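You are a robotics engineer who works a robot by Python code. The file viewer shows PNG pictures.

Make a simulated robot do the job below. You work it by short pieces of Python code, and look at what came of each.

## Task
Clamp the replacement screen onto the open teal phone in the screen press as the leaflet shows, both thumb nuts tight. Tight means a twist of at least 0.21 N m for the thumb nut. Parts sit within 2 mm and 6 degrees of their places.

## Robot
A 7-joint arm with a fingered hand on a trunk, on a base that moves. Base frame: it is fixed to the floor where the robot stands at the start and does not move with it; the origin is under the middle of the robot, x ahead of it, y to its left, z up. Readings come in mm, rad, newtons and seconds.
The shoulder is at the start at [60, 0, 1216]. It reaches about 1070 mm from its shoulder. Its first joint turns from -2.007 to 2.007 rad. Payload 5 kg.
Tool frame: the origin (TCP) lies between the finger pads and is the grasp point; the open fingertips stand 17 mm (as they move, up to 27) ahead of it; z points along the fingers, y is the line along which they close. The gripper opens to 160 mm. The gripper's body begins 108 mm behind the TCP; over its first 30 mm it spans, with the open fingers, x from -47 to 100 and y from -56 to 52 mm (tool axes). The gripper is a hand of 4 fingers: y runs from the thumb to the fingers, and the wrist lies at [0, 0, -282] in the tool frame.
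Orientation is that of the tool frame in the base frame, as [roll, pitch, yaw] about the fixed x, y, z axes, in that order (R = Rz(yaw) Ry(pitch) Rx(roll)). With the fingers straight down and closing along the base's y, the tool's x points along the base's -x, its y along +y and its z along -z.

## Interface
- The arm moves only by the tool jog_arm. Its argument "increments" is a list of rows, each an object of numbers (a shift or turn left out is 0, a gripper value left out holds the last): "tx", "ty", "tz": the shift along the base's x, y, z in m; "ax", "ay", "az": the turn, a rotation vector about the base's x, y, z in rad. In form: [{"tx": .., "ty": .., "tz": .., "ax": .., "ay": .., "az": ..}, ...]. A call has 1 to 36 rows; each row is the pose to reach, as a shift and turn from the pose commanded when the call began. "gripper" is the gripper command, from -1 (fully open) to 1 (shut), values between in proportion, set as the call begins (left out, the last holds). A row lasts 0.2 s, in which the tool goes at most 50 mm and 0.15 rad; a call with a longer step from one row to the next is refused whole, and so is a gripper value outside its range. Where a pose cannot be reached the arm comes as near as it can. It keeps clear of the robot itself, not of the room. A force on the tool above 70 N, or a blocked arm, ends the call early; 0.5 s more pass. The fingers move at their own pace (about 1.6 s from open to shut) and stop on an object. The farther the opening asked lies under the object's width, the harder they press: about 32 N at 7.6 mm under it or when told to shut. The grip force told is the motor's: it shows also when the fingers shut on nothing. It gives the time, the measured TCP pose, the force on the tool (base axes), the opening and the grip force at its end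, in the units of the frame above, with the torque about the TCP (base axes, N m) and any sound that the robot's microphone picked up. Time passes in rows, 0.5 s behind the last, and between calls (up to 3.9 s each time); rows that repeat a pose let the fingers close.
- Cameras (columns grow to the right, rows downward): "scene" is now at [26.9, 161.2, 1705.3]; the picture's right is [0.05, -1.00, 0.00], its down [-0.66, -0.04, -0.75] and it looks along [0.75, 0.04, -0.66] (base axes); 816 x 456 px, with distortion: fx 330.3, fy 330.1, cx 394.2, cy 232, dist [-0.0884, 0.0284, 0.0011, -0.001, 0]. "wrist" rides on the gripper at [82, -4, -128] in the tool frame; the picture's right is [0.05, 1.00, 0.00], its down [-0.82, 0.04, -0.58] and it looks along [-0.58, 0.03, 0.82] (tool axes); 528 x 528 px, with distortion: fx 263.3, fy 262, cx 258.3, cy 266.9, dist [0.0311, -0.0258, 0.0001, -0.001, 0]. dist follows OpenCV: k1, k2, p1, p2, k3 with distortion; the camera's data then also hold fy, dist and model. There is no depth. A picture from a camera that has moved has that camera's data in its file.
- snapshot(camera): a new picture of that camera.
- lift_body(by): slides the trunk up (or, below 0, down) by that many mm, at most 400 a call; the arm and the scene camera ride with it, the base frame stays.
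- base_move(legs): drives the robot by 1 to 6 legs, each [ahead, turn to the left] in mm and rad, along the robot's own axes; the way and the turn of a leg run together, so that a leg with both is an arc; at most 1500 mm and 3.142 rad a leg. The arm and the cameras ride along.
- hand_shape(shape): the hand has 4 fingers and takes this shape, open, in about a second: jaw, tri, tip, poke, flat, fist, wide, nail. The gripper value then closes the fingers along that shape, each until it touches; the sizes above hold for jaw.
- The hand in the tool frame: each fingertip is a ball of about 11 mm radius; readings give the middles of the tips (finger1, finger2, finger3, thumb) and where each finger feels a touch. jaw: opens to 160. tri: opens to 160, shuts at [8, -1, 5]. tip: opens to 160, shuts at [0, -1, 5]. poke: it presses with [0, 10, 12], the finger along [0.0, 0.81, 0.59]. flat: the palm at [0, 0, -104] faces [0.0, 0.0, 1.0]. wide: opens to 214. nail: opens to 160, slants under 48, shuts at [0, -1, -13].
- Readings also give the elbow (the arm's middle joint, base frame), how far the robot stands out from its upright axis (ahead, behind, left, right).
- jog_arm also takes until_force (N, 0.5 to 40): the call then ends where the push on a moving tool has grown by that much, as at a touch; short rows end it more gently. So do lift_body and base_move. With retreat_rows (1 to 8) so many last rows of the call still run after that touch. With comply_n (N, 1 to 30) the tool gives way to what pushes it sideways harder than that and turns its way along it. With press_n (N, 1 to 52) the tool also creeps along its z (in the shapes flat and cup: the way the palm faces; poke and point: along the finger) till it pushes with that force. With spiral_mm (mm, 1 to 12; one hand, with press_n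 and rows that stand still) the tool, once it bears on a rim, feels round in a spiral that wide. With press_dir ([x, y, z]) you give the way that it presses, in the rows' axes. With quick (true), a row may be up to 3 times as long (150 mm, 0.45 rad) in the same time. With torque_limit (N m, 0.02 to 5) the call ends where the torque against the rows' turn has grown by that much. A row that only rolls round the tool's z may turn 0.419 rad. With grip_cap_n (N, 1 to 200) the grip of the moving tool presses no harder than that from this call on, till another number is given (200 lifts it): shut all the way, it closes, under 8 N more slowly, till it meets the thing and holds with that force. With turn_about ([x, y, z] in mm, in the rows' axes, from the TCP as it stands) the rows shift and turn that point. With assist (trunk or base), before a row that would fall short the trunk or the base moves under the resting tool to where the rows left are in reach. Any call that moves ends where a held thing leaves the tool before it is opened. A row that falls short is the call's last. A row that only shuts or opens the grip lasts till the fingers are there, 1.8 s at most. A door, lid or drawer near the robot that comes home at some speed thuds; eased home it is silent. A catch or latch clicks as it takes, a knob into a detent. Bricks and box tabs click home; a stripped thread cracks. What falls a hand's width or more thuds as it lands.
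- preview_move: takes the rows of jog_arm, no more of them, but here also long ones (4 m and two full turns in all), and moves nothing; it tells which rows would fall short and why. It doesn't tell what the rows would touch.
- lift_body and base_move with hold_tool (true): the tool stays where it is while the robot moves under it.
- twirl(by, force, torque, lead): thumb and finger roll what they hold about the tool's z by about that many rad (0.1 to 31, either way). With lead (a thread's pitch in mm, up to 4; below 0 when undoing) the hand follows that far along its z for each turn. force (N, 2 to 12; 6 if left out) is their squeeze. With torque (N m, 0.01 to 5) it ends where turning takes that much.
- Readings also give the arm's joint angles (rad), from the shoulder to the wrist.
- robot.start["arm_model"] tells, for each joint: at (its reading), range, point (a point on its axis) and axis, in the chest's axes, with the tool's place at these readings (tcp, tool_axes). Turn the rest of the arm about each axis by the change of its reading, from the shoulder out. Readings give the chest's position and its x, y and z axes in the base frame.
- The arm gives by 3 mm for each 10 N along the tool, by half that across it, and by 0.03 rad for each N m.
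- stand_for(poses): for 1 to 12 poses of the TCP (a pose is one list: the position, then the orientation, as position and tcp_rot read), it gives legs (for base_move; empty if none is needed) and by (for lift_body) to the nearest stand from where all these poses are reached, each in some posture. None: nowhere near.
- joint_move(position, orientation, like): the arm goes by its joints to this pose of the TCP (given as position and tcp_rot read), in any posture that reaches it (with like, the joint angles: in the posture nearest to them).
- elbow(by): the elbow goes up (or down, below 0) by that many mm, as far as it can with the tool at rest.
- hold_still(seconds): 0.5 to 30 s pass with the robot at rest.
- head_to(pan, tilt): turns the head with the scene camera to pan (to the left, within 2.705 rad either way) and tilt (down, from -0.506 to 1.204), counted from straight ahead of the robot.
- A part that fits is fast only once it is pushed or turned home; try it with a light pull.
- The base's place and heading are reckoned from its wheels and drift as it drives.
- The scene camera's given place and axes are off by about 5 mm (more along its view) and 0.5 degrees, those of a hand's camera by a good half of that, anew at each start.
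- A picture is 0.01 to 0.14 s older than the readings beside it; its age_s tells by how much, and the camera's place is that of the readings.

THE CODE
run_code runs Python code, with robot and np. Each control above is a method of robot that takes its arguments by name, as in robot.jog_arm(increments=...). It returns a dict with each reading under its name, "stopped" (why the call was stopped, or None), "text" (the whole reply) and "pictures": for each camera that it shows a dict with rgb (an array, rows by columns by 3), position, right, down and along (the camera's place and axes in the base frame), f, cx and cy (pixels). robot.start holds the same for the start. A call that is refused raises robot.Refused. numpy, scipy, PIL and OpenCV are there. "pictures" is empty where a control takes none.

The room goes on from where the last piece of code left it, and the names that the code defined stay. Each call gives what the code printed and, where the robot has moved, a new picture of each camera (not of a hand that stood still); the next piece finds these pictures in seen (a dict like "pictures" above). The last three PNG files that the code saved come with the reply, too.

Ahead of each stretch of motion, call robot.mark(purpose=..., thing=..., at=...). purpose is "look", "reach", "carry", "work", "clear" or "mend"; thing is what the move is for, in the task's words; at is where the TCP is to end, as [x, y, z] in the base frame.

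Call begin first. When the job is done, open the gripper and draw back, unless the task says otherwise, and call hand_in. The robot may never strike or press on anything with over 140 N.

Request:
begin()

```text
The code runs in /workdir/runs/start0.
time_s: 0.0
position: [494.6, -230.2, 1042.8]
tcp_rot: [3.141, 0.001, -3.141]
force: [0.5, -0.4, -0.2]
moment: [-0.01, -0.01, 0.0]
gripper_width: 160.2
finger_force: 0.2
shape: jaw
fingertips: [[30.0, 89.5, 6.7], [0.1, 90.1, 6.5], [-29.8, 89.8, 6.7], [-0.3, -92.2, 3.6]]
joint angles: [0.394, 0.37, -0.11, 1.95, -0.201, 0.962, -2.361]
elbow: [221.6, -71.2, 1564.1]
trunk travel left (down, up): [-825.0, 165.0]
robot x, y, heading: [-0.9, 1.0, -0.005]
stands out: [561.0, 302.0, 345.0, 345.0]
chest position: [0.0, -0.4, 1216.4]
chest axes: [[1.0, 0.0, 0.0], [0.0, 1.0, 0.0], [0.0, 0.0, 1.0]]
head pan, tilt: [0.054, 0.716]
at 0 s; pictures: scene, wrist
```

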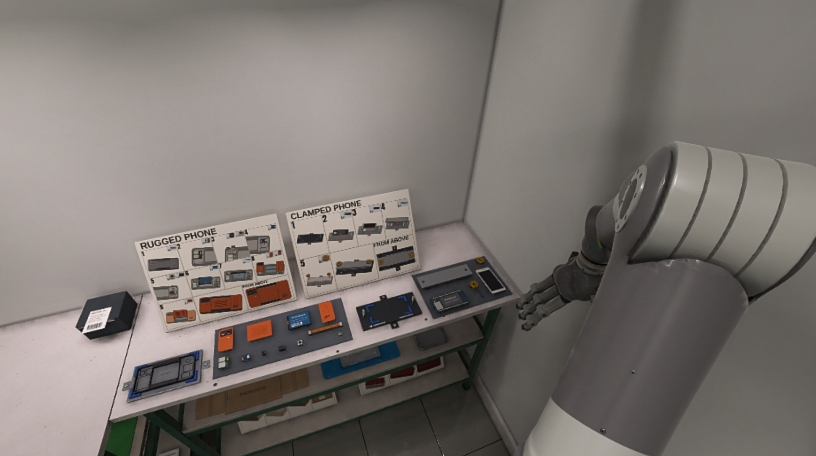

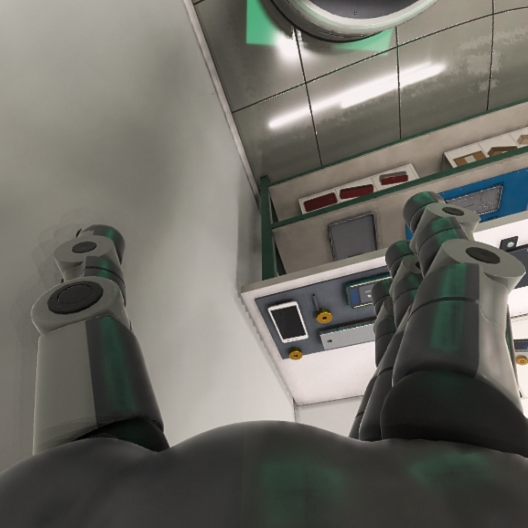

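```python
from PIL import Image
import numpy as np, cv2, json
s=robot.start
print({k:v for k,v in s.items() if k not in('pictures','text')})
for k,p in s['pictures'].items():
    print(k,{a:b for a,b in p.items() if a!='rgb'})
def crop(p,box,sc,name):
    im=Image.fromarray(p['rgb'] if isinstance(p,dict) else p).crop(box)
    im=im.resize((int(im.width*sc),int(im.height*sc)),Image.LANCZOS); im.save(name)
crop(s['pictures']['scene'],(275,180,430,305),7,'a.png')
crop(s['pictures']['scene'],(345,240,525,345),7,'b.png')
crop(s['pictures']['wrist'],(240,260,400,380),7,'c.png')
```

```text
{'stopped': None, 'time_s': 0.0, 'position': [494.6, -230.2, 1042.8], 'tcp_rot': [3.141, 0.001, -3.141], 'force': [0.5, -0.4, -0.2], 'moment': [-0.01, -0.01, 0.0], 'gripper_width': 160.2, 'finger_force': 0.2, 'shape': 'jaw', 'fingertips': [[30.0, 89.5, 6.7], [0.1, 90.1, 6.5], [-29.8, 89.8, 6.7], [-0.3, -92.2, 3.6]], 'joint angles': [0.394, 0.37, -0.11, 1.95, -0.201, 0.962, -2.361], 'elbow': [221.6, -71.2, 1564.1], 'trunk travel left (down, up)': [-825.0, 165.0], 'robot x, y, heading': [-0.9, 1.0, -0.005], 'stands out': [561.0, 302.0, 345.0, 345.0], 'chest position': [0.0, -0.4, 1216.4], 'chest axes': [[1.0, 0.0, 0.0], [0.0, 1.0, 0.0], [0.0, 0.0, 1.0]], 'head pan, tilt': [0.054, 0.716], 'arm_model': {'at': [0.39514, 0.36914, -0.10961, 1.95023, -0.20106, 0.96237, -2.36056], 'range': [[-1.95477, 1.95477], [-0.31416, 2.70526], [-2.56563, 2.56563], [0.03491, 2.56563], [-2.86234, 2.86234], [-2.86234, 2.86234], [-3.00197, 3.00197]], 'point': [[59.9, 0.0, -99.9], [59.9, 0.0, 0.1], [98.6, -16.1, 108.3], [220.9, -71.8, 346.7], [324.6, -130.6, 290.3], [493.7, -230.6, 108.9], [493.7, -230.5, 38.9]], 'axis': [[0.0, 0.0, -1.0], [0.3849, 0.9229, 0.0], [0.333, -0.1389, 0.9326], [0.4768, 0.8781, -0.0395], [0.6323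, -0.3738, -0.6786], [0.6152, 0.6098, -0.4997], [0.0005, 0.0003, -1.0]], 'slides': [False, False, False, False, False, False, False], 'tcp': [493.8, -230.5, -172.8], 'tool_axes': [[-1.0, 0.0, -0.0005], [0.0, 1.0, 0.0003], [0.0005, 0.0003, -1.0]]}}
scene {'position': array([  26.9,  161.2, 1705.3]), 'right': array([ 0.054 , -0.9985,  0.    ]), 'down': array([-0.6551, -0.0354, -0.7547]), 'along': array([ 0.7536,  0.0408, -0.6561]), 'f': 330.3, 'cx': 394.2, 'cy': 232.0, 'fy': 330.1, 'dist': array([-0.0884,  0.0284,  0.0011, -0.001 ,  0.    ]), 'model': 'radial', 'age_s': 0.02}
wrist {'position': array([ 411.6, -234.3, 1168.3]), 'right': array([-5.240e-02,  9.987e-01,  9.000e-04]), 'down': array([0.8145, 0.0421, 0.5787]), 'along': array([ 0.5778,  0.031 , -0.8156]), 'f': 263.3, 'cx': 258.3, 'cy': 266.9, 'fy': 262.0, 'dist': array([ 0.0311, -0.0258,  0.0001, -0.001 ,  0.    ]), 'model': 'radial', 'age_s': 0.02}
at 0 s; pictures: a.png, b.png, c.png
```

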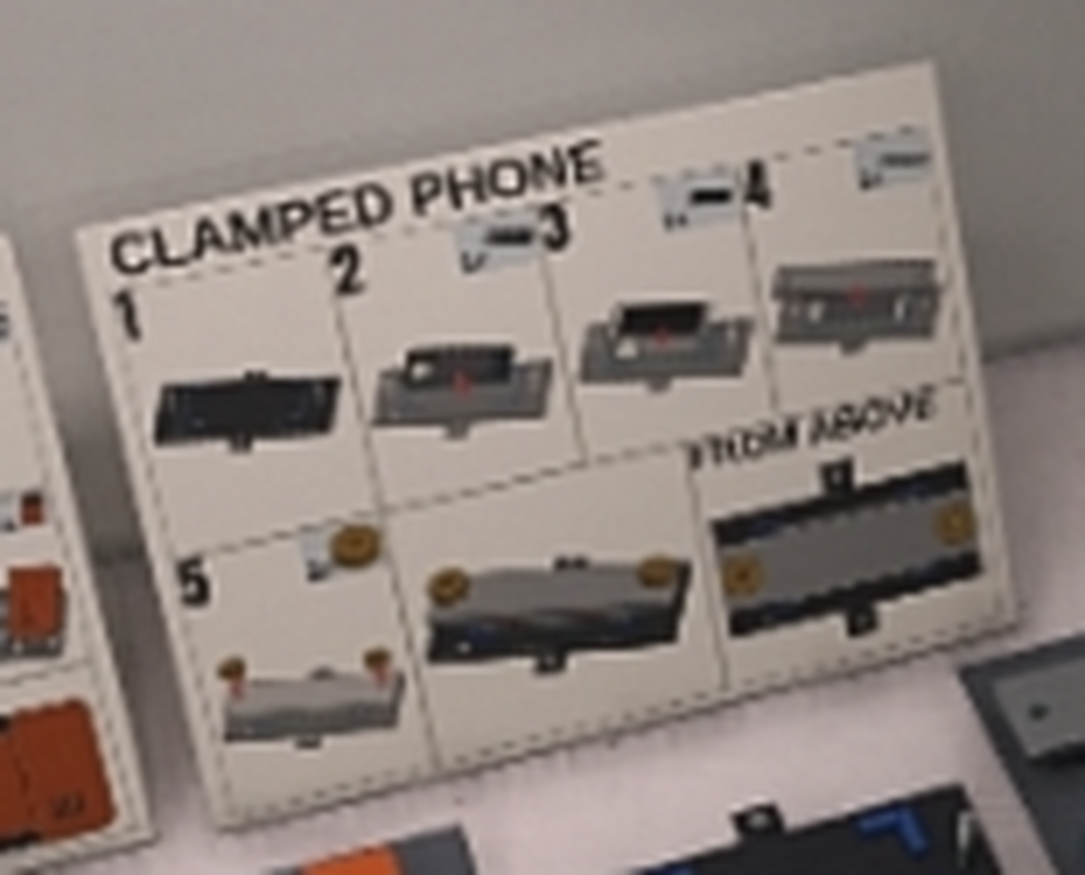

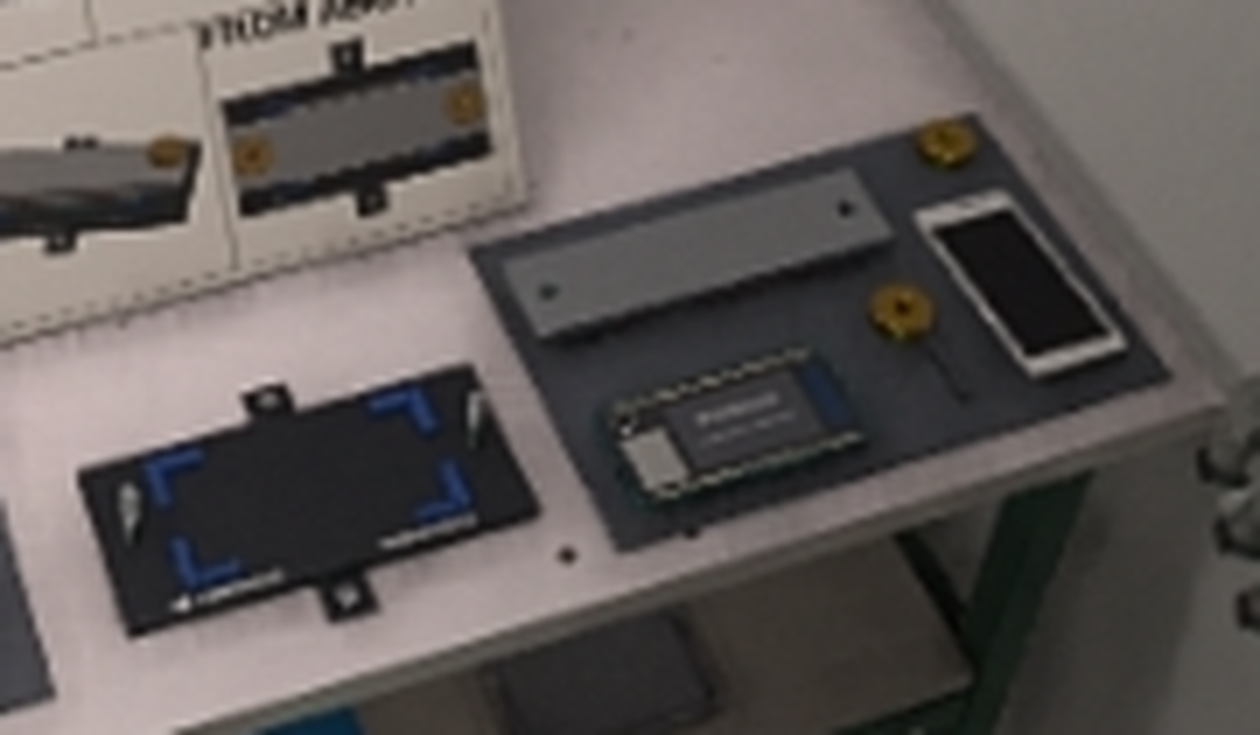

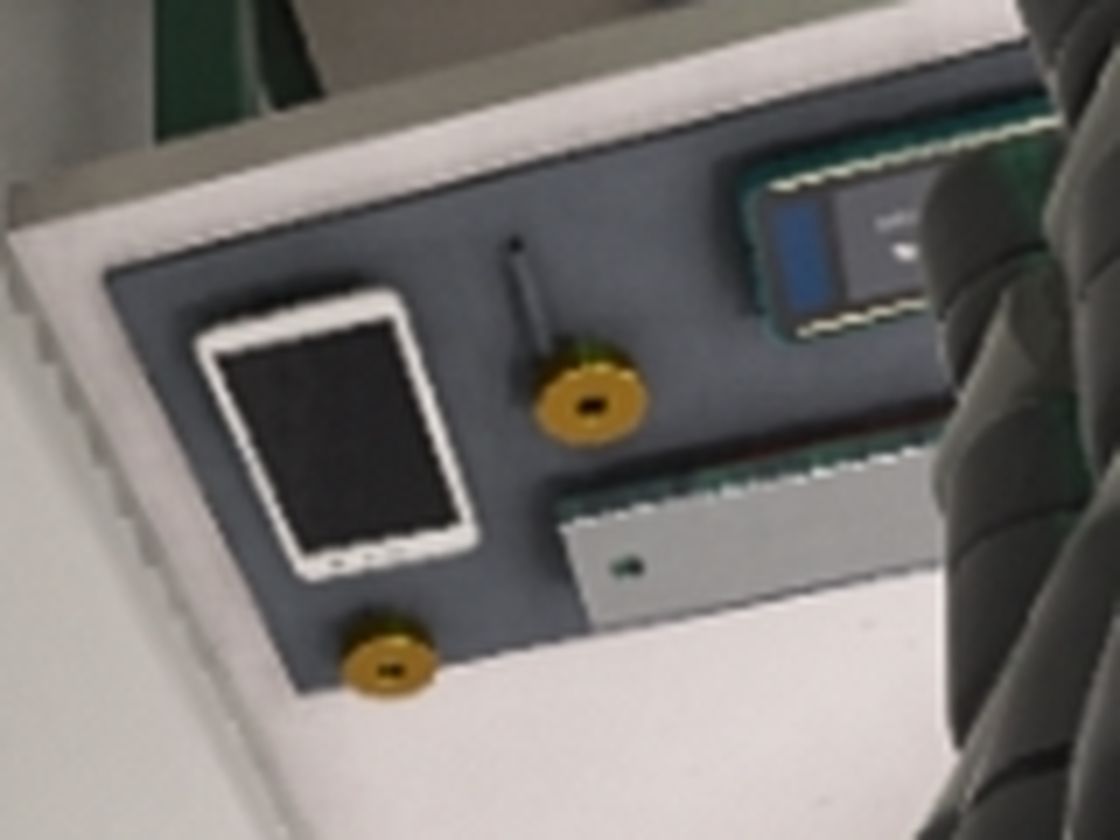

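```python
from scipy.spatial.transform import Rotation as Rot
np.set_printoptions(precision=2,suppress=True,linewidth=160)
def Kd(p): return np.array([[p['f'],0,p['cx']],[0,p['fy'],p['cy']],[0,0,1.]]),np.array(p['dist'],float)
def Rc(p): 
    M=np.array([p['right'],p['down'],p['along']],float)
    U,S,Vt=np.linalg.svd(M); return U@Vt
def ray(p,uv):
    K,d=Kd(p)
    n=cv2.undistortPointsIter(np.array([[uv]],float),K,d,None,None,(3,50,1e-10))[0,0]
    v=Rc(p).T@np.array([n[0],n[1],1.]); return np.array(p['position'],float),v/np.linalg.norm(v)
def onz(p,uv,z):
    o,v=ray(p,uv); return o+v*(z-o[2])/v[2]
def proj(p,X):
    K,d=Kd(p); X=np.atleast_2d(np.array(X,float))
    Xc=(X-np.array(p['position']))@Rc(p).T
    return cv2.projectPoints(Xc,np.zeros(3),np.zeros(3),K,d)[0][:,0]
def tri(obs):
    A=np.zeros((3,3));b=np.zeros(3);rs=[ray(p,uv) for p,uv in obs]
    for o,v in rs:
        M=np.eye(3)-np.outer(v,v);A+=M;b+=M@o
    X=np.linalg.solve(A,b)
    return X,[round(float(np.linalg.norm(np.cross(X-o,v))),2) for o,v in rs]
S0=s['pictures']['scene'];W0=s['pictures']['wrist']
def c2(box,sc,x,y): return (box[0]+(x+.5)/sc-.5,box[1]+(y+.5)/sc-.5)
b=lambda x,y:c2((345,240),7,x,y); c=lambda x,y:c2((240,260),7,x,y)
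for n,p1,p2 in [('nutA',b(902,305),c(591,404)),('nutB',b(946,138),c(390,668)),('holeR',b(846,208),c(627,566)),('matFR',b(1170,375),c(106,274)),('matBR',b(975,113),c(298,693)),('tableFR',b(1222,400),c(10,235))]:
    print(n,*tri([(S0,p1),(W0,p2)]))
```

```text
nutA [804.08 -80.11 792.22] [5.32, 5.32]
nutB [ 933.87 -121.24  787.04] [3.14, 3.14]
holeR [868.   -57.31 796.58] [4.1, 4.1]
matFR [ 789.25 -222.74  761.04] [5.65, 5.65]
matBR [ 973.2  -146.52  769.18] [2.69, 2.69]
tableFR [ 783.99 -251.86  749.81] [4.81, 4.81]
at 0 s; pictures: none, as the robot has not moved
```

```python
def ortho(p,c,z,w,h,res=1.0,ang=0.,name=None,grid=50):
    # picture: up = direction ang, right = ang-90deg
    up=np.array([np.cos(ang),np.sin(ang),0]);rt=np.array([np.sin(ang),-np.cos(ang),0])
    W=int(w/res);H=int(h/res)
    uu,vv=np.meshgrid((np.arange(W)-W/2)*res,(H/2-np.arange(H))*res)
    X=np.array([c[0],c[1],z])+uu[...,None]*rt+vv[...,None]*up
    Xc=(X-np.array(p['position']))@Rc(p).T
    x=Xc[...,0]/Xc[...,2];y=Xc[...,1]/Xc[...,2];K,d=Kd(p);r2=x*x+y*y
    k=1+d[0]*r2+d[1]*r2*r2+d[4]*r2**3
    xd=x*k+2*d[2]*x*y+d[3]*(r2+2*x*x);yd=y*k+d[2]*(r2+2*y*y)+2*d[3]*x*y
    mx=(K[0,0]*xd+K[0,2]).astype('f4');my=(K[1,1]*yd+K[1,2]).astype('f4')
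    bad=(Xc[...,2]<=0)|(r2>4.5);mx[bad]=-10
    im=cv2.remap(np.ascontiguousarray(p['rgb']),mx,my,cv2.INTER_CUBIC)
    if grid:
        for g in np.arange(-(w//2//grid)*grid,w/2,grid):
            x0=int(round(W/2+g/res));cv2.line(im,(x0,0),(x0,8),(255,255,0),1);cv2.putText(im,str(int(g)),(x0-10,20),0,.35,(255,255,0),1)
        for g in np.arange(-(h//2//grid)*grid,h/2,grid):
            y0=int(round(H/2-g/res));cv2.line(im,(0,y0),(8,y0),(255,255,0),1);cv2.putText(im,str(int(g)),(10,y0+4),0,.35,(255,255,0),1)
    if name: Image.fromarray(im).save(name)
    return im
ortho(S0,(800,100),765,1400,900,1.1,0,'a.png',100)
for n,uv in [('pressFL',b(130,636)),('pressFR',b(540,513)),('pressBR',b(471,365)),('pressBL',b(78,470)),('matFL',b(618,552)),('matFR',b(1170,375)),('matBL',b(470,248)),('matBR',b(975,113)),('phone',b(735,420)),('screen',b(1020,282)),('tFL',(110,420)),('tFR',b(1222,400))]:
    print(n,onz(S0,uv,765))
```

```text
pressFL [614.57 293.98 765.  ]
pressFR [693.47 103.52 765.  ]
pressBR [783.06 138.42 765.  ]
pressBL [706.62 331.14 765.  ]
matFL [672.84  66.28 765.  ]
matFR [ 793.21 -223.53  765.  ]
matBL [863.12 140.15 765.  ]
matBR [ 980.95 -149.61  765.  ]
phone [754.45   4.77 765.  ]
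screen [ 853.36 -155.03  765.  ]
tFL [286.38 950.2  765.  ]
tFR [ 777.95 -247.31  765.  ]
at 0 s; pictures: a.png
```

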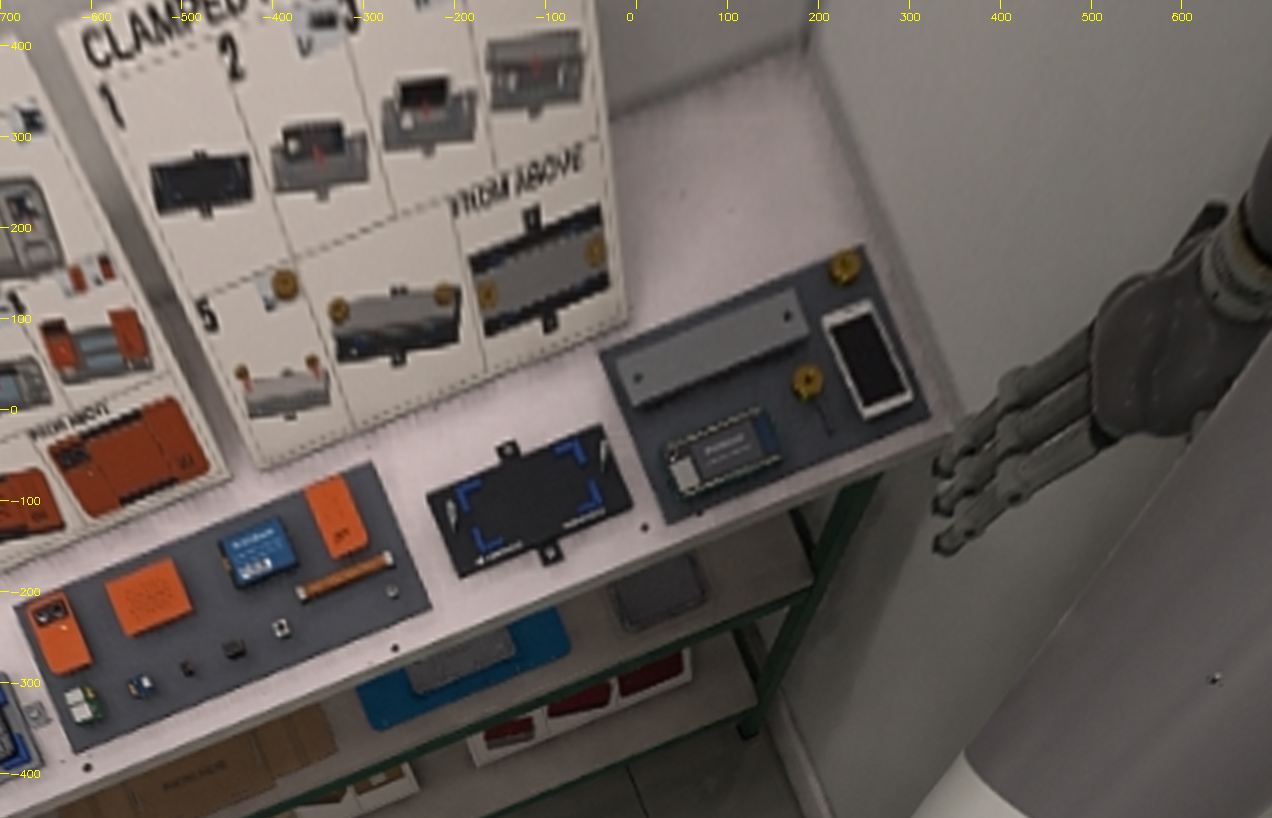

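```python
TH=np.radians(22.4)
def setframe(th):
    global TH,U,V,B
    TH=th;U=np.array([np.sin(TH),-np.cos(TH),0]);V=np.array([np.cos(TH),np.sin(TH),0]);B=np.array([U,V,[0,0,1]])
setframe(TH)
tb=lambda X:np.array(X,float)@B.T
fb=lambda X:np.array(X,float)@B
for uv in [(192,0),(225,100),(255,178)]: print('wall floor W',tb(onz(W0,uv,0)))
for uv in [(472,392),(505,456)]: print('wall floor S',tb(onz(S0,uv,0)))
print('table BR',tb(onz(S0,(463,222),760)),'FR',tb(onz(S0,(519,297),760)), tb(onz(W0,(241,293),760)))
for z in (50,200,300): print('base front',z,onz(W0,(335,42),z))
print('leg foot',tb(onz(W0,(264,178),0)))
for uv in [(305,298),(419,269)]: print('leaflet foot',tb(onz(S0,uv,760)))
crop(W0,(150,0,528,300),3,'a.png')
def Rtool(yb):
    # fingers down; yb = bench-frame angle (deg, from +u toward +v) of the tool's y
    a=np.radians(yb);y=np.cos(a)*U+np.sin(a)*V;z=np.array([0,0,-1.]);x=np.cross(y,z)
    return np.array([x,y,z]).T
rpy=lambda R:list(Rot.from_matrix(R).as_euler('xyz'))
poses=[list(fb([283,699,775]))+rpy(Rtool(90)),list(fb([66,730,790]))+rpy(Rtool(90)),list(fb([468,730,775]))+rpy(Rtool(180)),list(fb([66,730,790]))+rpy(Rtool(270)),list(fb([468,817,780]))+rpy(Rtool(180))]
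print(robot.stand_for(poses=[[float(x) for x in p] for p in poses]))
```

```text
wall floor W [499.69  26.68   0.  ]
wall floor W [509.93 309.79   0.  ]
wall floor W [502.14 616.79   0.  ]
wall floor S [473.25 624.5    0.  ]
wall floor S [473.14 311.68   0.  ]
table BR [ 538.48 1074.73  760.  ] FR [527.38 626.96 760.  ] [524.53 614.88 760.  ]
base front 50 [299.32   8.99  50.  ]
base front 200 [314.38 -23.64 200.  ]
base front 300 [324.42 -45.4  300.  ]
leg foot [465.01 629.85   0.  ]
leaflet foot [-198.76  878.71  760.  ]
leaflet foot [239.08 874.81 760.  ]
{'stopped': None, 'text': 'legs: [[300.0, 0.0]]\nby: 0.0', 'legs': [[300.0, 0.0]], 'by': 0.0, 'pictures': {}}
at 0 s; pictures: scene, wrist, a.png
```

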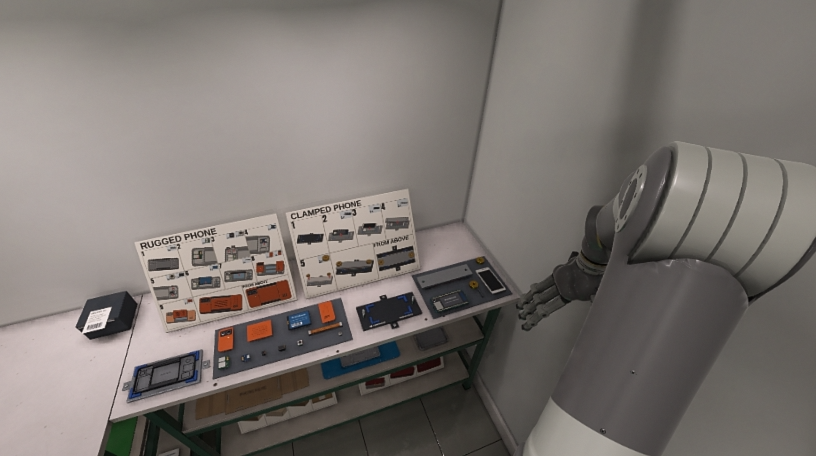

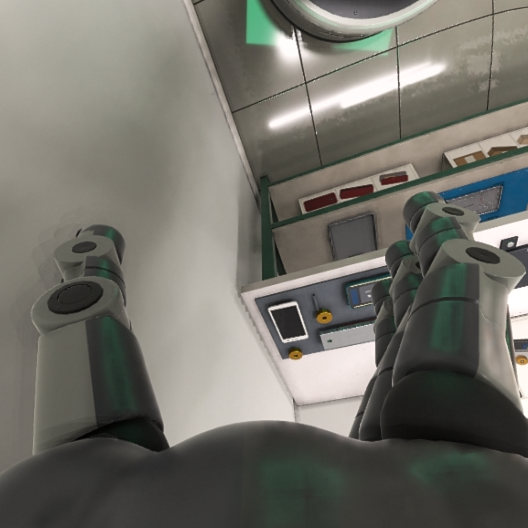

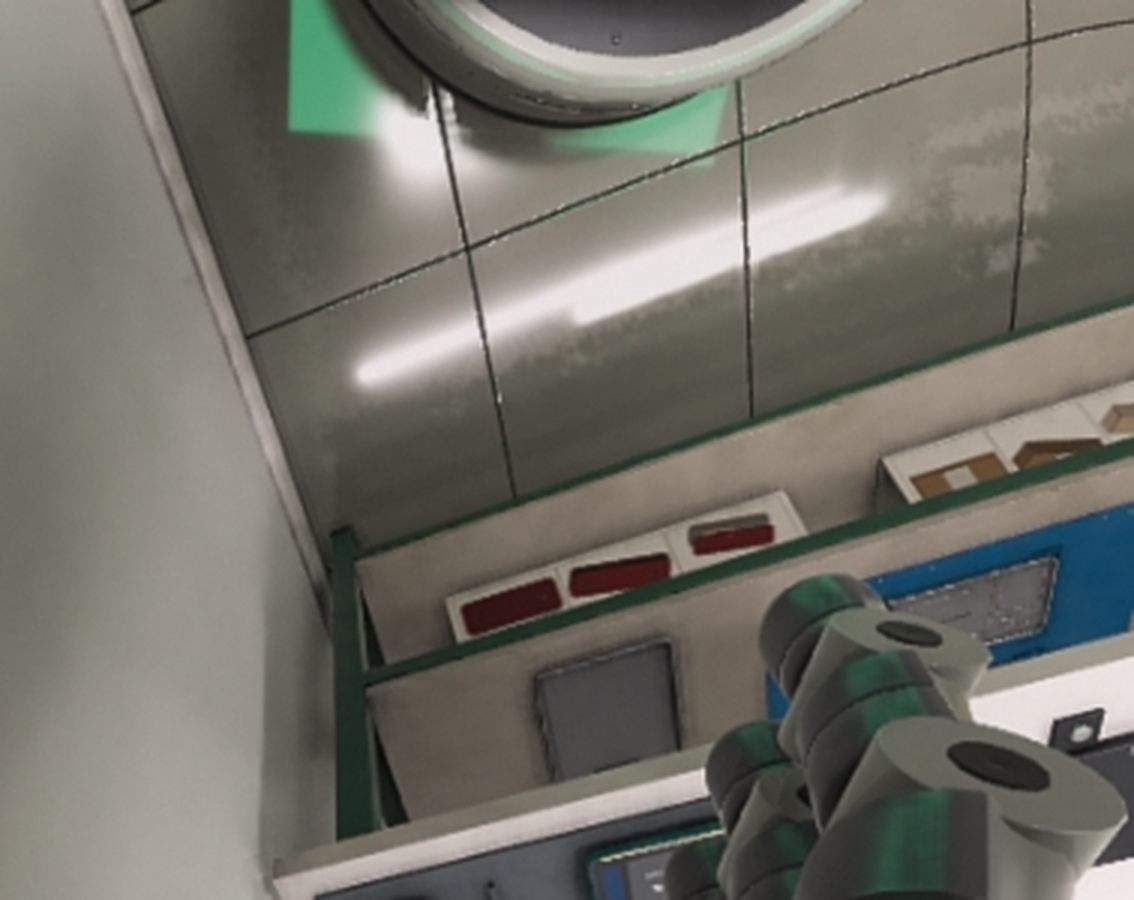

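```python
def show(r,keys=('stopped','position','tcp_rot','force','moment','gripper_width','finger_force')):
    print({k:r.get(k) for k in keys}); print('  bench pos',tb(r['position']))
robot.mark(purpose='reach',thing='teal phone',at=[750.,20.,1043.])
r=robot.base_move(legs=[[220,0.396]]); print(r['text'])
r=robot.head_to(pan=-0.45,tilt=0.92); print(r['text'])
```

```text
time_s: 1.7
position: [754.9, 22.2, 1043.9]
tcp_rot: [-3.141, -0.001, -2.743]
force: [-0.6, -0.6, 0.1]
moment: [0.05, -0.06, 0.01]
gripper_width: 160.2
finger_force: 0.2
shape: jaw
fingertips: [[30.1, 90.3, 5.9], [0.4, 90.3, 5.7], [-30.1, 89.9, 6.3], [-0.3, -92.2, 3.6]]
joint angles: [0.394, 0.37, -0.11, 1.95, -0.202, 0.963, -2.36]
elbow: [441.0, 65.9, 1560.8]
trunk travel left (down, up): [-825.0, 165.0]
robot x, y, heading: [208.7, 42.7, 0.396]
stands out: [559.0, 302.0, 345.0, 345.0]
chest position: [208.4, 42.2, 1216.2]
chest axes: [[0.9212, 0.3891, 0.0013], [-0.3891, 0.9212, 0.0003], [-0.0011, -0.0007, 1.0]]
head pan, tilt: [0.054, 0.716]
time_s: 3.1
position: [753.9, 24.0, 1043.4]
tcp_rot: [-3.141, -0.001, -2.743]
force: [-0.5, 0.6, 0.2]
moment: [0.01, -0.02, 0.0]
gripper_width: 160.2
finger_force: 0.0
shape: jaw
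fingertips: [[30.1, 90.3, 5.9], [0.4, 90.3, 5.7], [-30.1, 89.9, 6.3], [-0.3, -92.2, 3.6]]
joint angles: [0.396, 0.37, -0.11, 1.95, -0.201, 0.963, -2.361]
elbow: [439.6, 64.3, 1563.6]
trunk travel left (down, up): [-825.0, 165.0]
robot x, y, heading: [208.7, 42.6, 0.396]
stands out: [561.0, 302.0, 345.0, 345.0]
chest position: [209.0, 43.3, 1215.7]
chest axes: [[0.9211, 0.3892, -0.0001], [-0.3892, 0.9211, 0.0], [0.0001, 0.0, 1.0]]
head pan, tilt: [-0.449, 0.92]
at 3 s; pictures: scene, wrist
```

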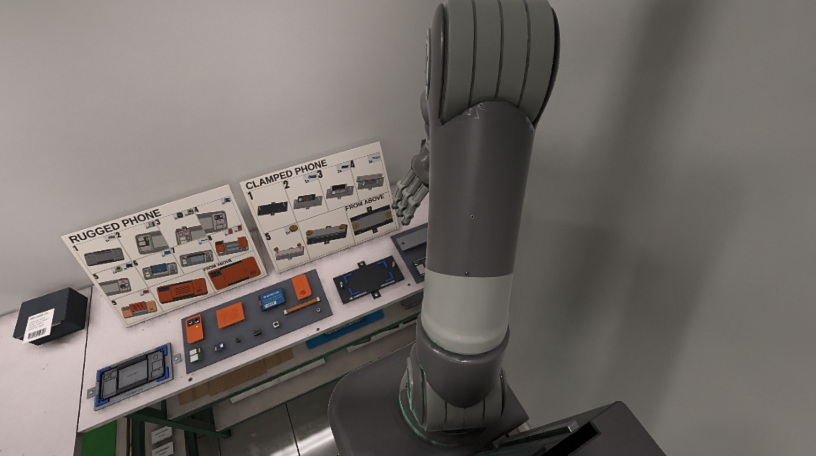

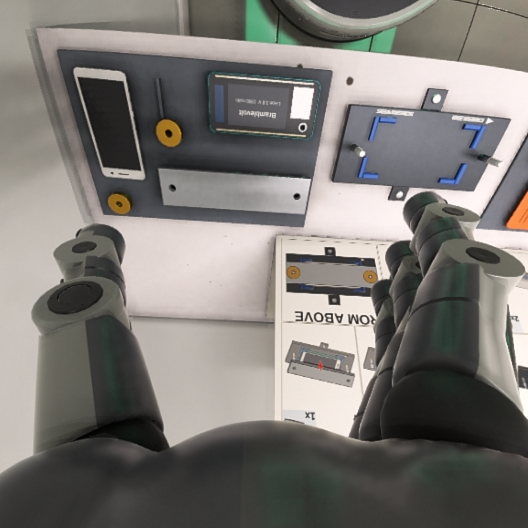

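```python
S1=seen['scene'];W1=seen['wrist']
print({a:b for a,b in W1.items() if a!='rgb'});print({a:b for a,b in S1.items() if a!='rgb'})
def cropr(p,box,sc,name):
    crop(p,box,sc,name);Image.open(name).rotate(180).save(name)
crop(W1,(50,40,340,240),4.5,'a.png')
cropr(W1,(270,70,528,430),3.5,'b.png')
crop(S1,(235,135,405,280),7,'c.png')
```

```text
{'position': array([ 680.9,  -11.2, 1169.6]), 'right': array([-0.44,  0.9 , -0.  ]), 'down': array([0.74, 0.36, 0.58]), 'along': array([ 0.52,  0.25, -0.82]), 'f': 263.3, 'cx': 258.3, 'cy': 266.9, 'fy': 262.0, 'dist': array([ 0.03, -0.03,  0.  , -0.  ,  0.  ]), 'model': 'radial', 'age_s': 0.047}
{'position': array([ 169.6,  160.9, 1688.5]), 'right': array([-0.05, -1.  ,  0.  ]), 'down': array([-0.79,  0.04, -0.61]), 'along': array([ 0.6 , -0.03, -0.8 ]), 'f': 330.3, 'cx': 394.2, 'cy': 232.0, 'fy': 330.1, 'dist': array([-0.09,  0.03,  0.  , -0.  ,  0.  ]), 'model': 'radial', 'age_s': 0.047}
at 3 s; pictures: a.png, b.png, c.png
```

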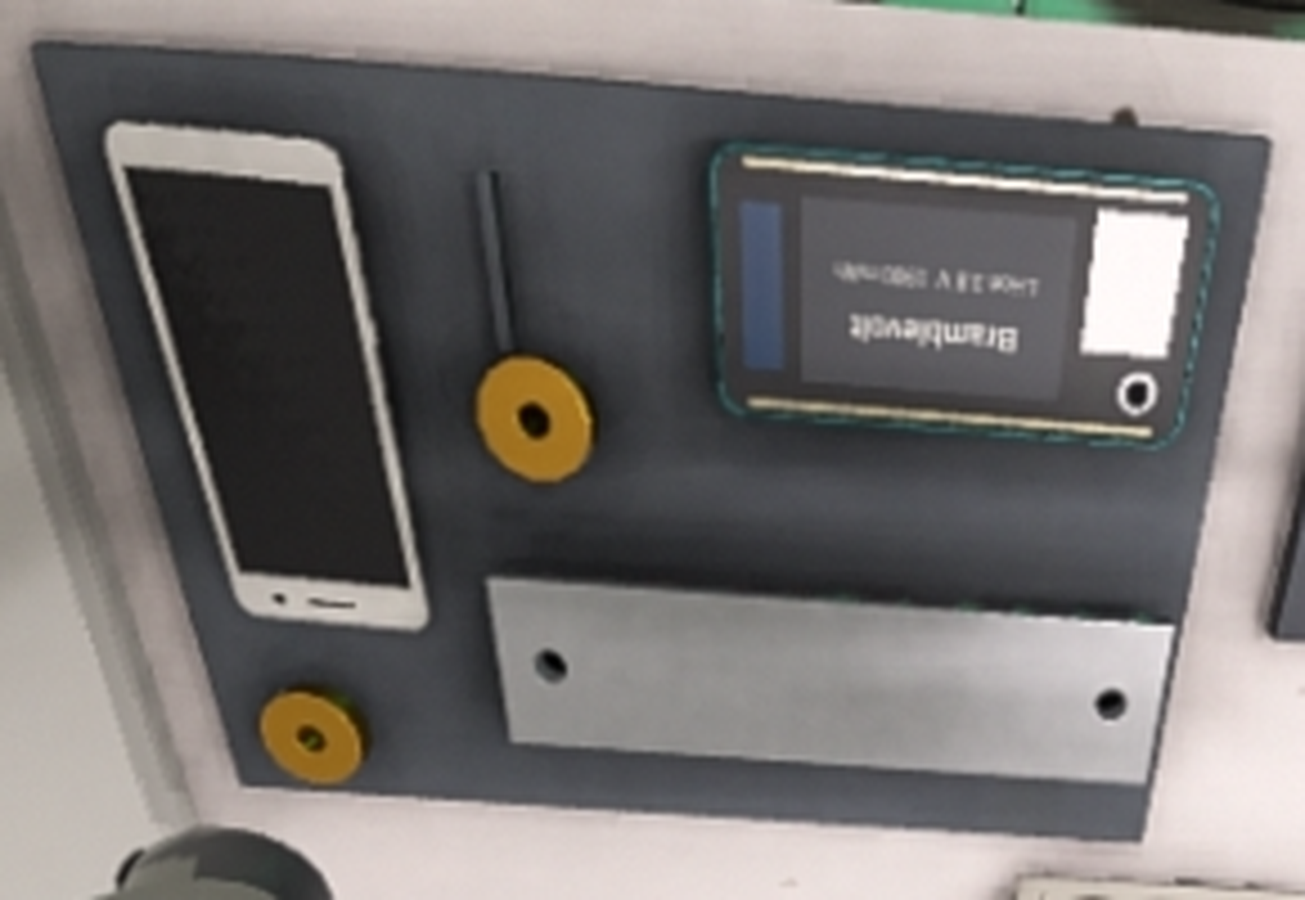

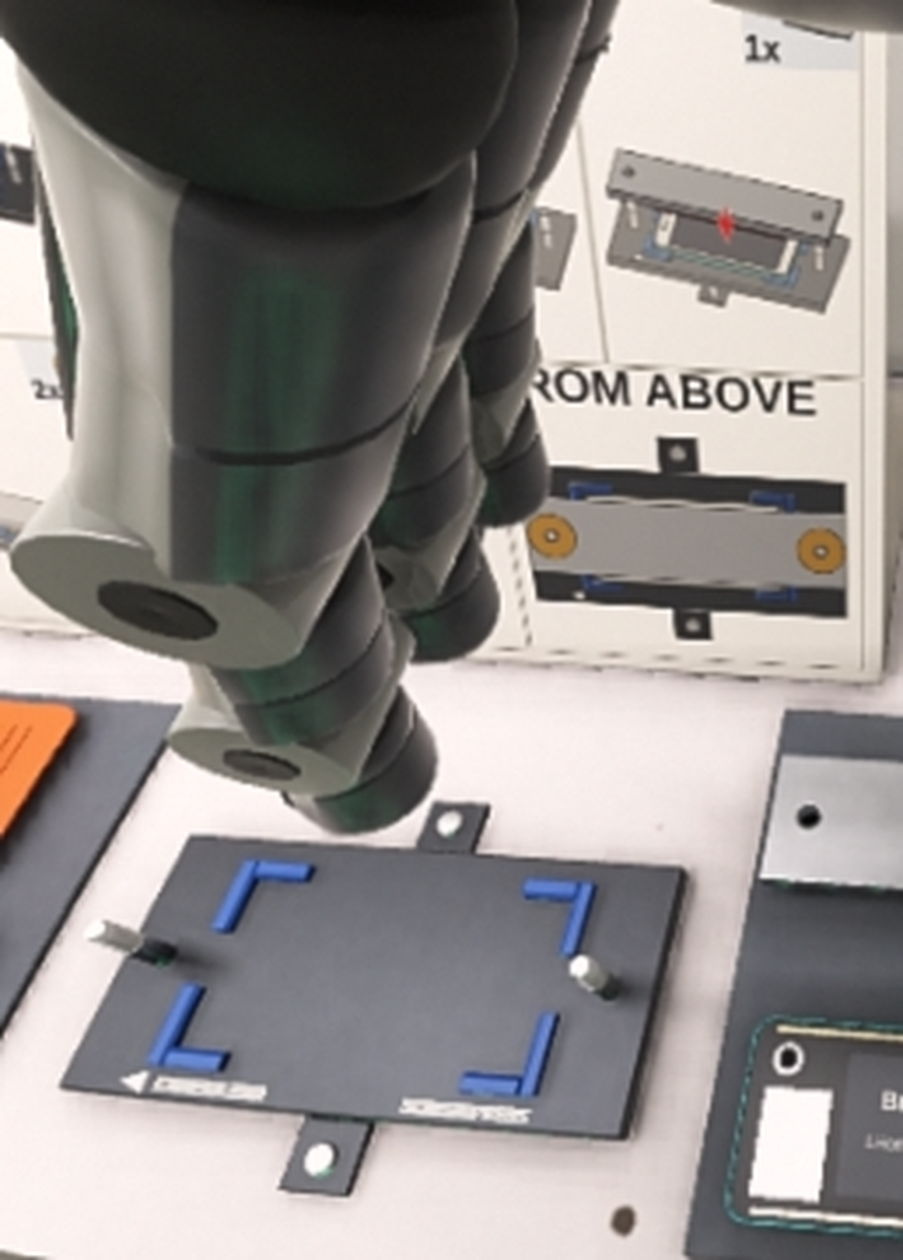

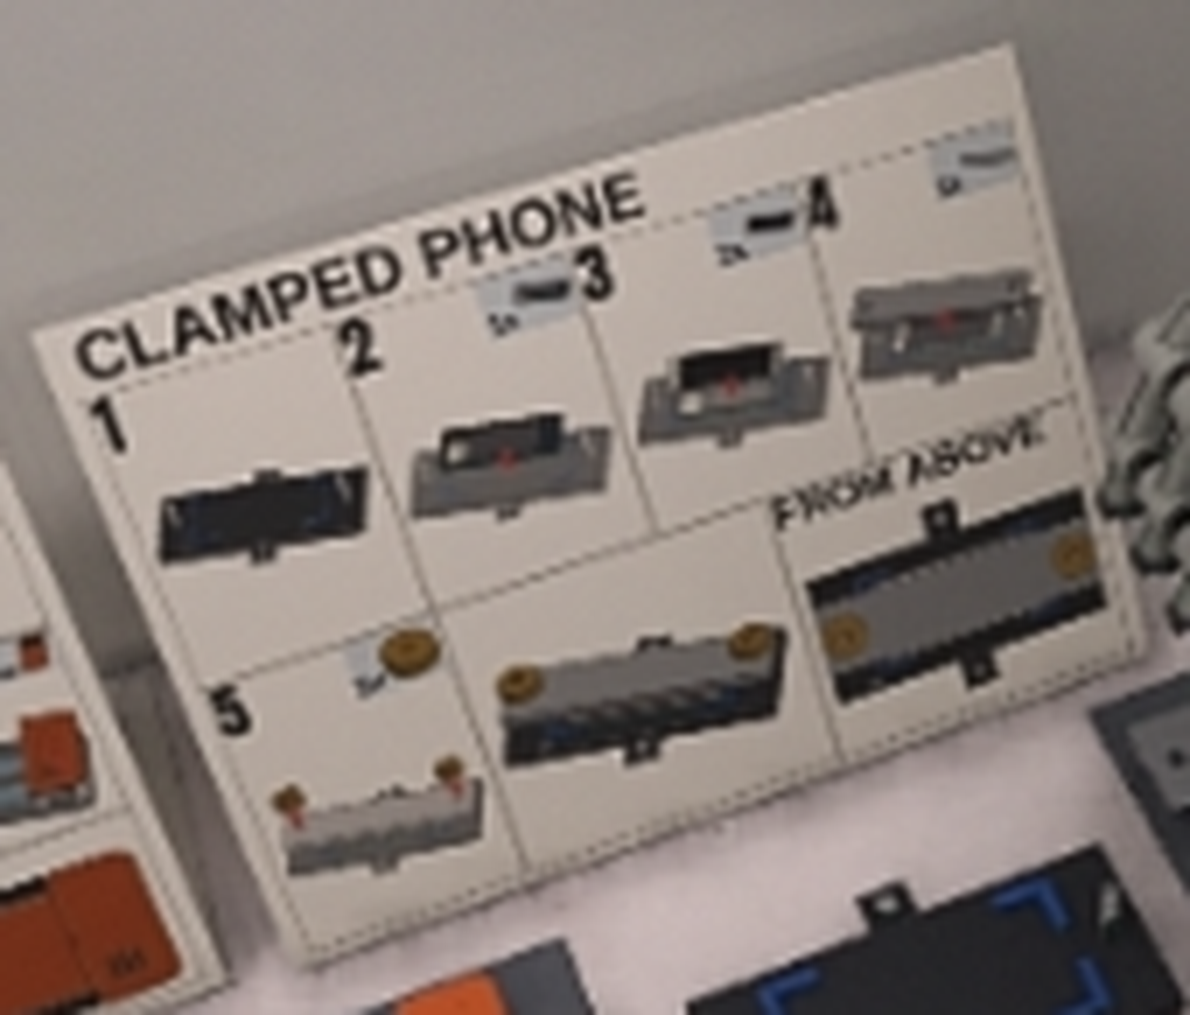

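```python
a1=lambda x,y:c2((50,40),4.5,x,y)
b1=lambda x,y:c2((270,70),3.5,902-x,1259-y)
cs=lambda x,y:c2((235,135),7,x,y)
for n,p1,p2,p3 in [('nutA',b(902,305),c(591,404),a1(534,419)),('nutB',b(946,138),c(390,668),a1(311,738)),('holeR',b(846,208),c(627,566),a1(550,665)),('matFR',b(1170,375),c(106,274),a1(33,44)),('matBR',b(975,113),c(298,693),a1(241,785)),('scr ear',b(965,203),c(375,557),a1(331,603)),('rodend',b(966,398),c(515,243),a1(487,174))]:
    X,e=tri([(W0,p2),(W1,p3)]);X2,e2=tri([(S0,p1),(W1,p3)]);print(n,tb(X),e,tb(X2),e2)
X,e=tri([(S1,cs(886,903)),(W1,b1(449,822))]);print('bolt back',tb(X),e)
X,e=tri([(S1,cs(1100,846)),(W1,b1(683,869))]);print('press BR',tb(X),e)
ortho(W1,fb([250,740,0]),765,640,280,0.45,TH,'a.png',20)
cropr(W1,(275,330,365,395),12,'b.png')
cropr(W1,(330,80,515,210),7,'c.png')
```

```text
nutA [376.95 684.19 811.24] [1.01, 1.01] [361.   681.03 843.64] [5.78, 5.78]
nutB [459.39 780.44 810.22] [0.71, 0.71] [424.48 757.26 865.44] [4.86, 4.86]
holeR [380.41 750.54 814.72] [0.94, 0.94] [363.25 741.75 848.53] [6.72, 6.72]
matFR [492.13 608.93 795.28] [0.08, 0.08] [468.87 610.81 828.44] [3.02, 3.02]
matBR [495.51 806.03 793.59] [0.63, 0.63] [452.67 775.43 857.09] [3.69, 3.69]
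scr ear [451.21 742.21 797.4 ] [2.39, 2.39] [418.81 725.52 850.94] [3.96, 3.96]
rodend [384.26 630.45 799.63] [0.77, 0.77] [370.18 631.75 827.38] [4.95, 4.95]
bolt back [ 57.67 752.58 801.34] [6.9, 6.9]
press BR [157.7  738.16 803.91] [7.06, 7.06]
at 3 s; pictures: a.png, b.png, c.png
```

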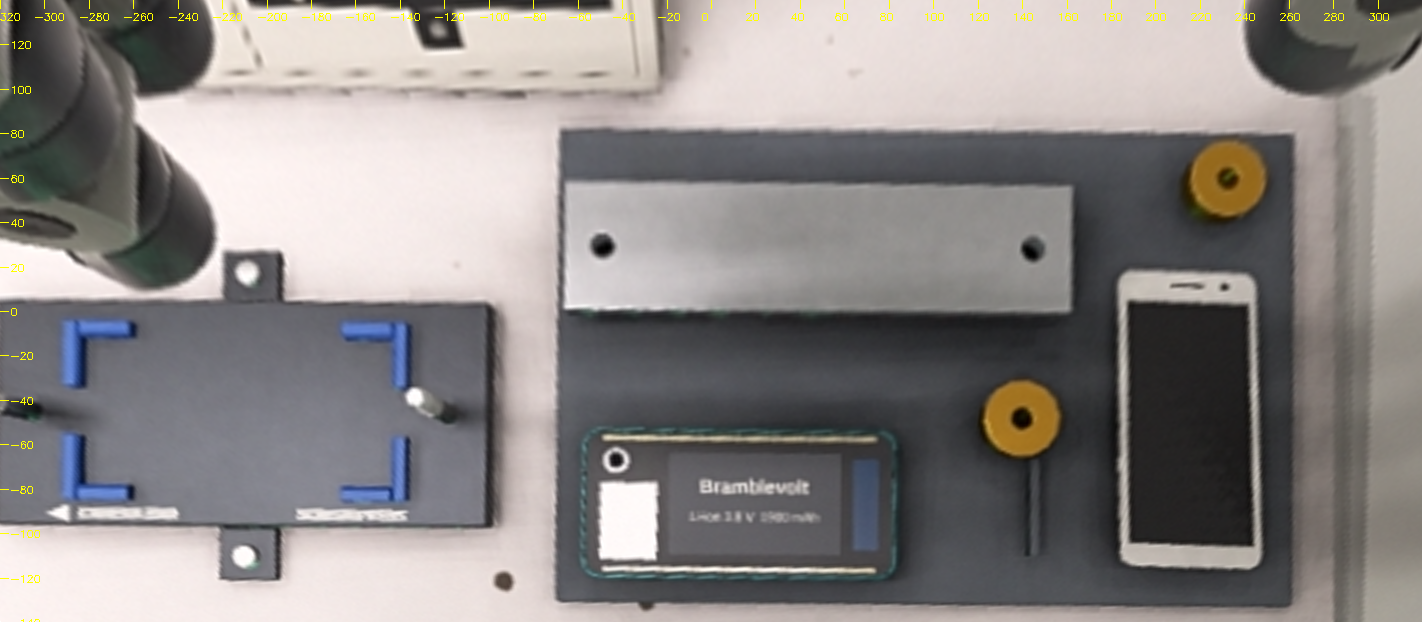

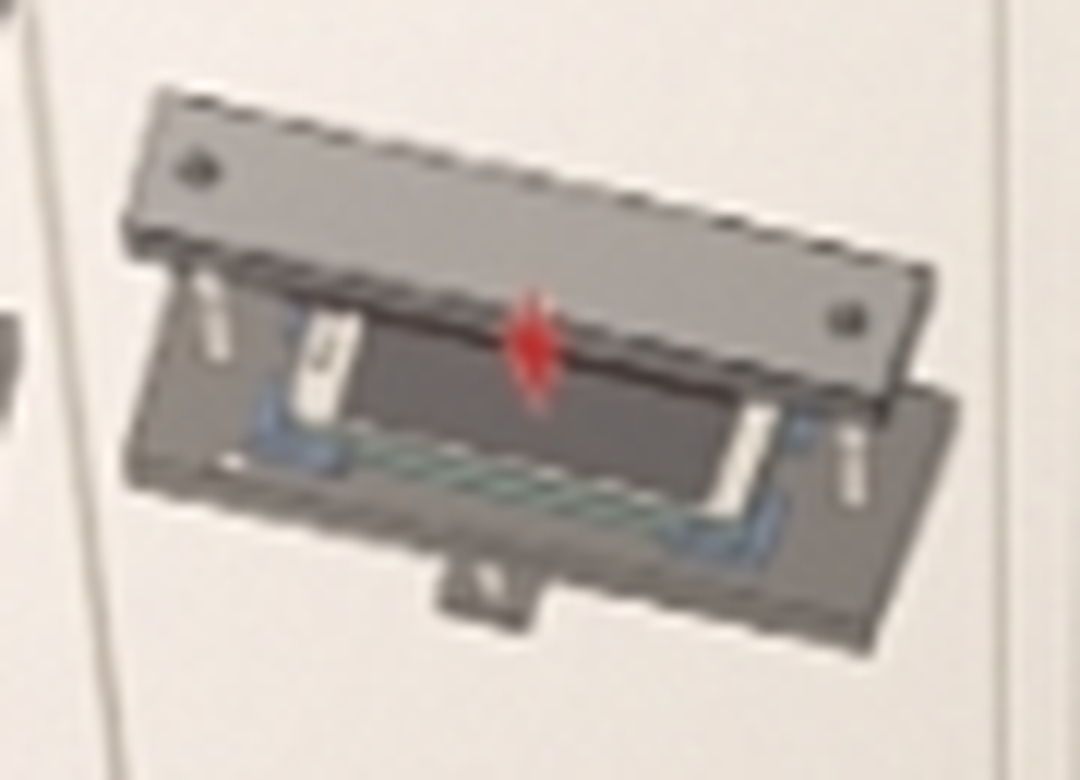

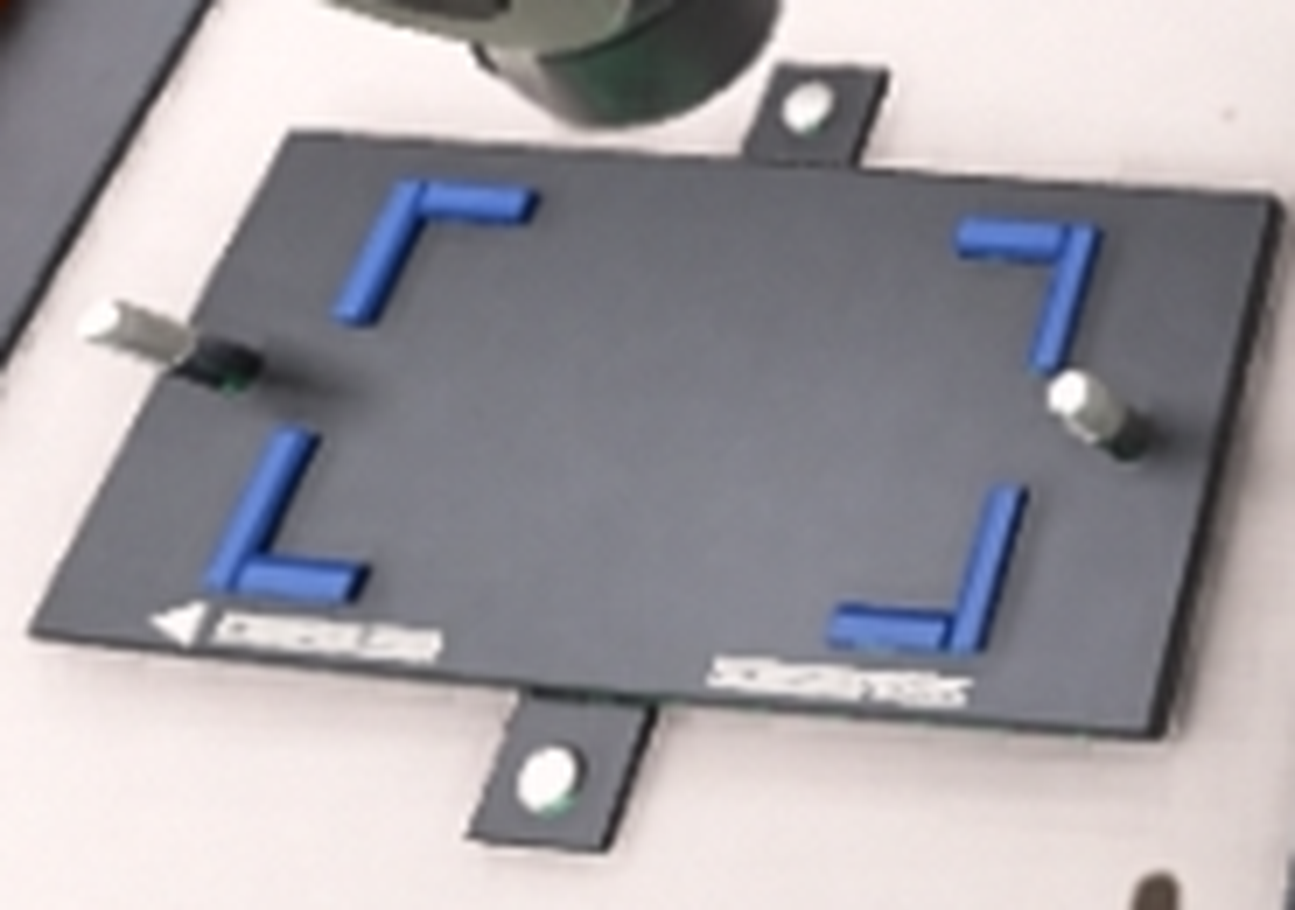

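```python
last=r
def curR(r=None): return Rot.from_euler('xyz',(r or last)['tcp_rot']).as_matrix()
def curP(r=None): return np.array((r or last)['position'],float)
def gv(w): return float(np.clip(1-w/80.,-1,1))
def row(d,rv): return dict(tx=float(d[0])/1e3,ty=float(d[1])/1e3,tz=float(d[2])/1e3,ax=float(rv[0]),ay=float(rv[1]),az=float(rv[2]))
def path_rows(pts,R1=None,vmax=35.,wmax=0.13,rot_span=(0,1),n=None,P0=None,R0=None):
    """smooth path through bench-frame points, from the present pose"""
    P0=curP() if P0 is None else P0;R0=curR() if R0 is None else R0
    P=np.array([P0]+[fb(p) for p in pts])
    if len(P)>2:   # round the corners
        for _ in range(3):
            Q=[P[0]]
            for i in range(len(P)-1):
                a_,b_=P[i],P[i+1]
                if i>0:Q.append(.75*a_+.25*b_)
                if i<len(P)-2:Q.append(.25*a_+.75*b_)
            Q.append(P[-1]);P=np.array(Q)
    L=np.r_[0,np.cumsum(np.linalg.norm(np.diff(P,axis=0),axis=1))]+np.arange(len(P))*1e-9
    rv=np.zeros(3) if R1 is None else Rot.from_matrix(R1@R0.T).as_rotvec()
    if n is None: n=int(max(2,np.ceil(1.3*L[-1]/vmax),np.ceil(1.3*np.linalg.norm(rv)/wmax/(rot_span[1]-rot_span[0]))))
    t=np.linspace(0,1,201);v=np.minimum(1,np.minimum(t,1-t)/.22);sg=np.cumsum(v);sg=(sg-sg[0])/(sg[-1]-sg[0])
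    rows=[]
    for k in range(1,n+1):
        s_=np.interp(k/n,t,sg);p=np.array([np.interp(s_*L[-1],L,P[:,j]) for j in range(3)])
        f=np.interp(np.clip((k/n-rot_span[0])/(rot_span[1]-rot_span[0]),0,1),t,sg)
        rows.append(row(p-P0,rv*f))
    return rows
LOG=[]
def jog(rows,**k):
    global last
    last=robot.jog_arm(increments=rows,**k);LOG.append(last);brief(last);return last
def brief(r):
    R=curR(r);y=tb(R[:,1]);z=tb(R[:,2])
    print('t',r['time_s'],'stop',r['stopped'],'| pos',tb(r['position']),'yaw %.2f'%np.degrees(np.arctan2(y[1],y[0])),'tilt(u,v) %.2f %.2f'%(np.degrees(z[0]),np.degrees(z[1])),'| F',tb(r['force']),'M',tb(r['moment']),'| w',r['gripper_width'],'f',r['finger_force'])
    ex={k:v for k,v in r.items() if k not in ('stopped','time_s','position','tcp_rot','force','moment','gripper_width','finger_force','shape','elbow','trunk travel left (down, up)','robot x, y, heading','stands out','chest position','chest axes','head pan, tilt','text','pictures')}
    print('   ',ex)
for n,uv,z in [('phone',a1(965,295),803),('screen',a1(275,390),799),('plate',a1(830,683),814)]: print(n,tb(onz(W1,uv,z)))
rows=path_rows([[262,657,930]],Rtool(90))
print(len(rows),robot.preview_move(increments=rows)['text'])
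robot.mark(purpose='reach',thing='teal phone',at=[float(x) for x in fb([262,657,812])])
r=jog(rows,gripper=gv(85))
```

```text
phone [261.61 648.55 803.  ]
screen [449.62 683.1  799.  ]
plate [295.63 750.59 814.  ]
16 every row is in reach
fingertips at the last pose, as now bent (base frame): [[779.0, 69.0, 924.0], [791.0, 42.0, 924.0], [802.0, 14.0, 924.0], [623.0, -28.0, 926.0]]
t 6.5 stop None | pos [263.59 656.05 930.1 ] yaw 89.78 tilt(u,v) -0.06 0.26 | F [-0.05  0.13 -0.1 ] M [ 0.04 -0.01  0.01] | w 84.6 f 0.0
    {'fingertips': [[30.2, 52.4, 5.7], [0.2, 53.2, 5.9], [-29.6, 52.7, 5.5], [-0.1, -55.6, 3.3]], 'joint angles': [0.201, 0.534, -0.386, 2.135, 0.232, 0.623, -1.025], "joints allow a turn about the tool's z of": [5.411, -2.967]}
at 6 s; pictures: scene, wrist
```

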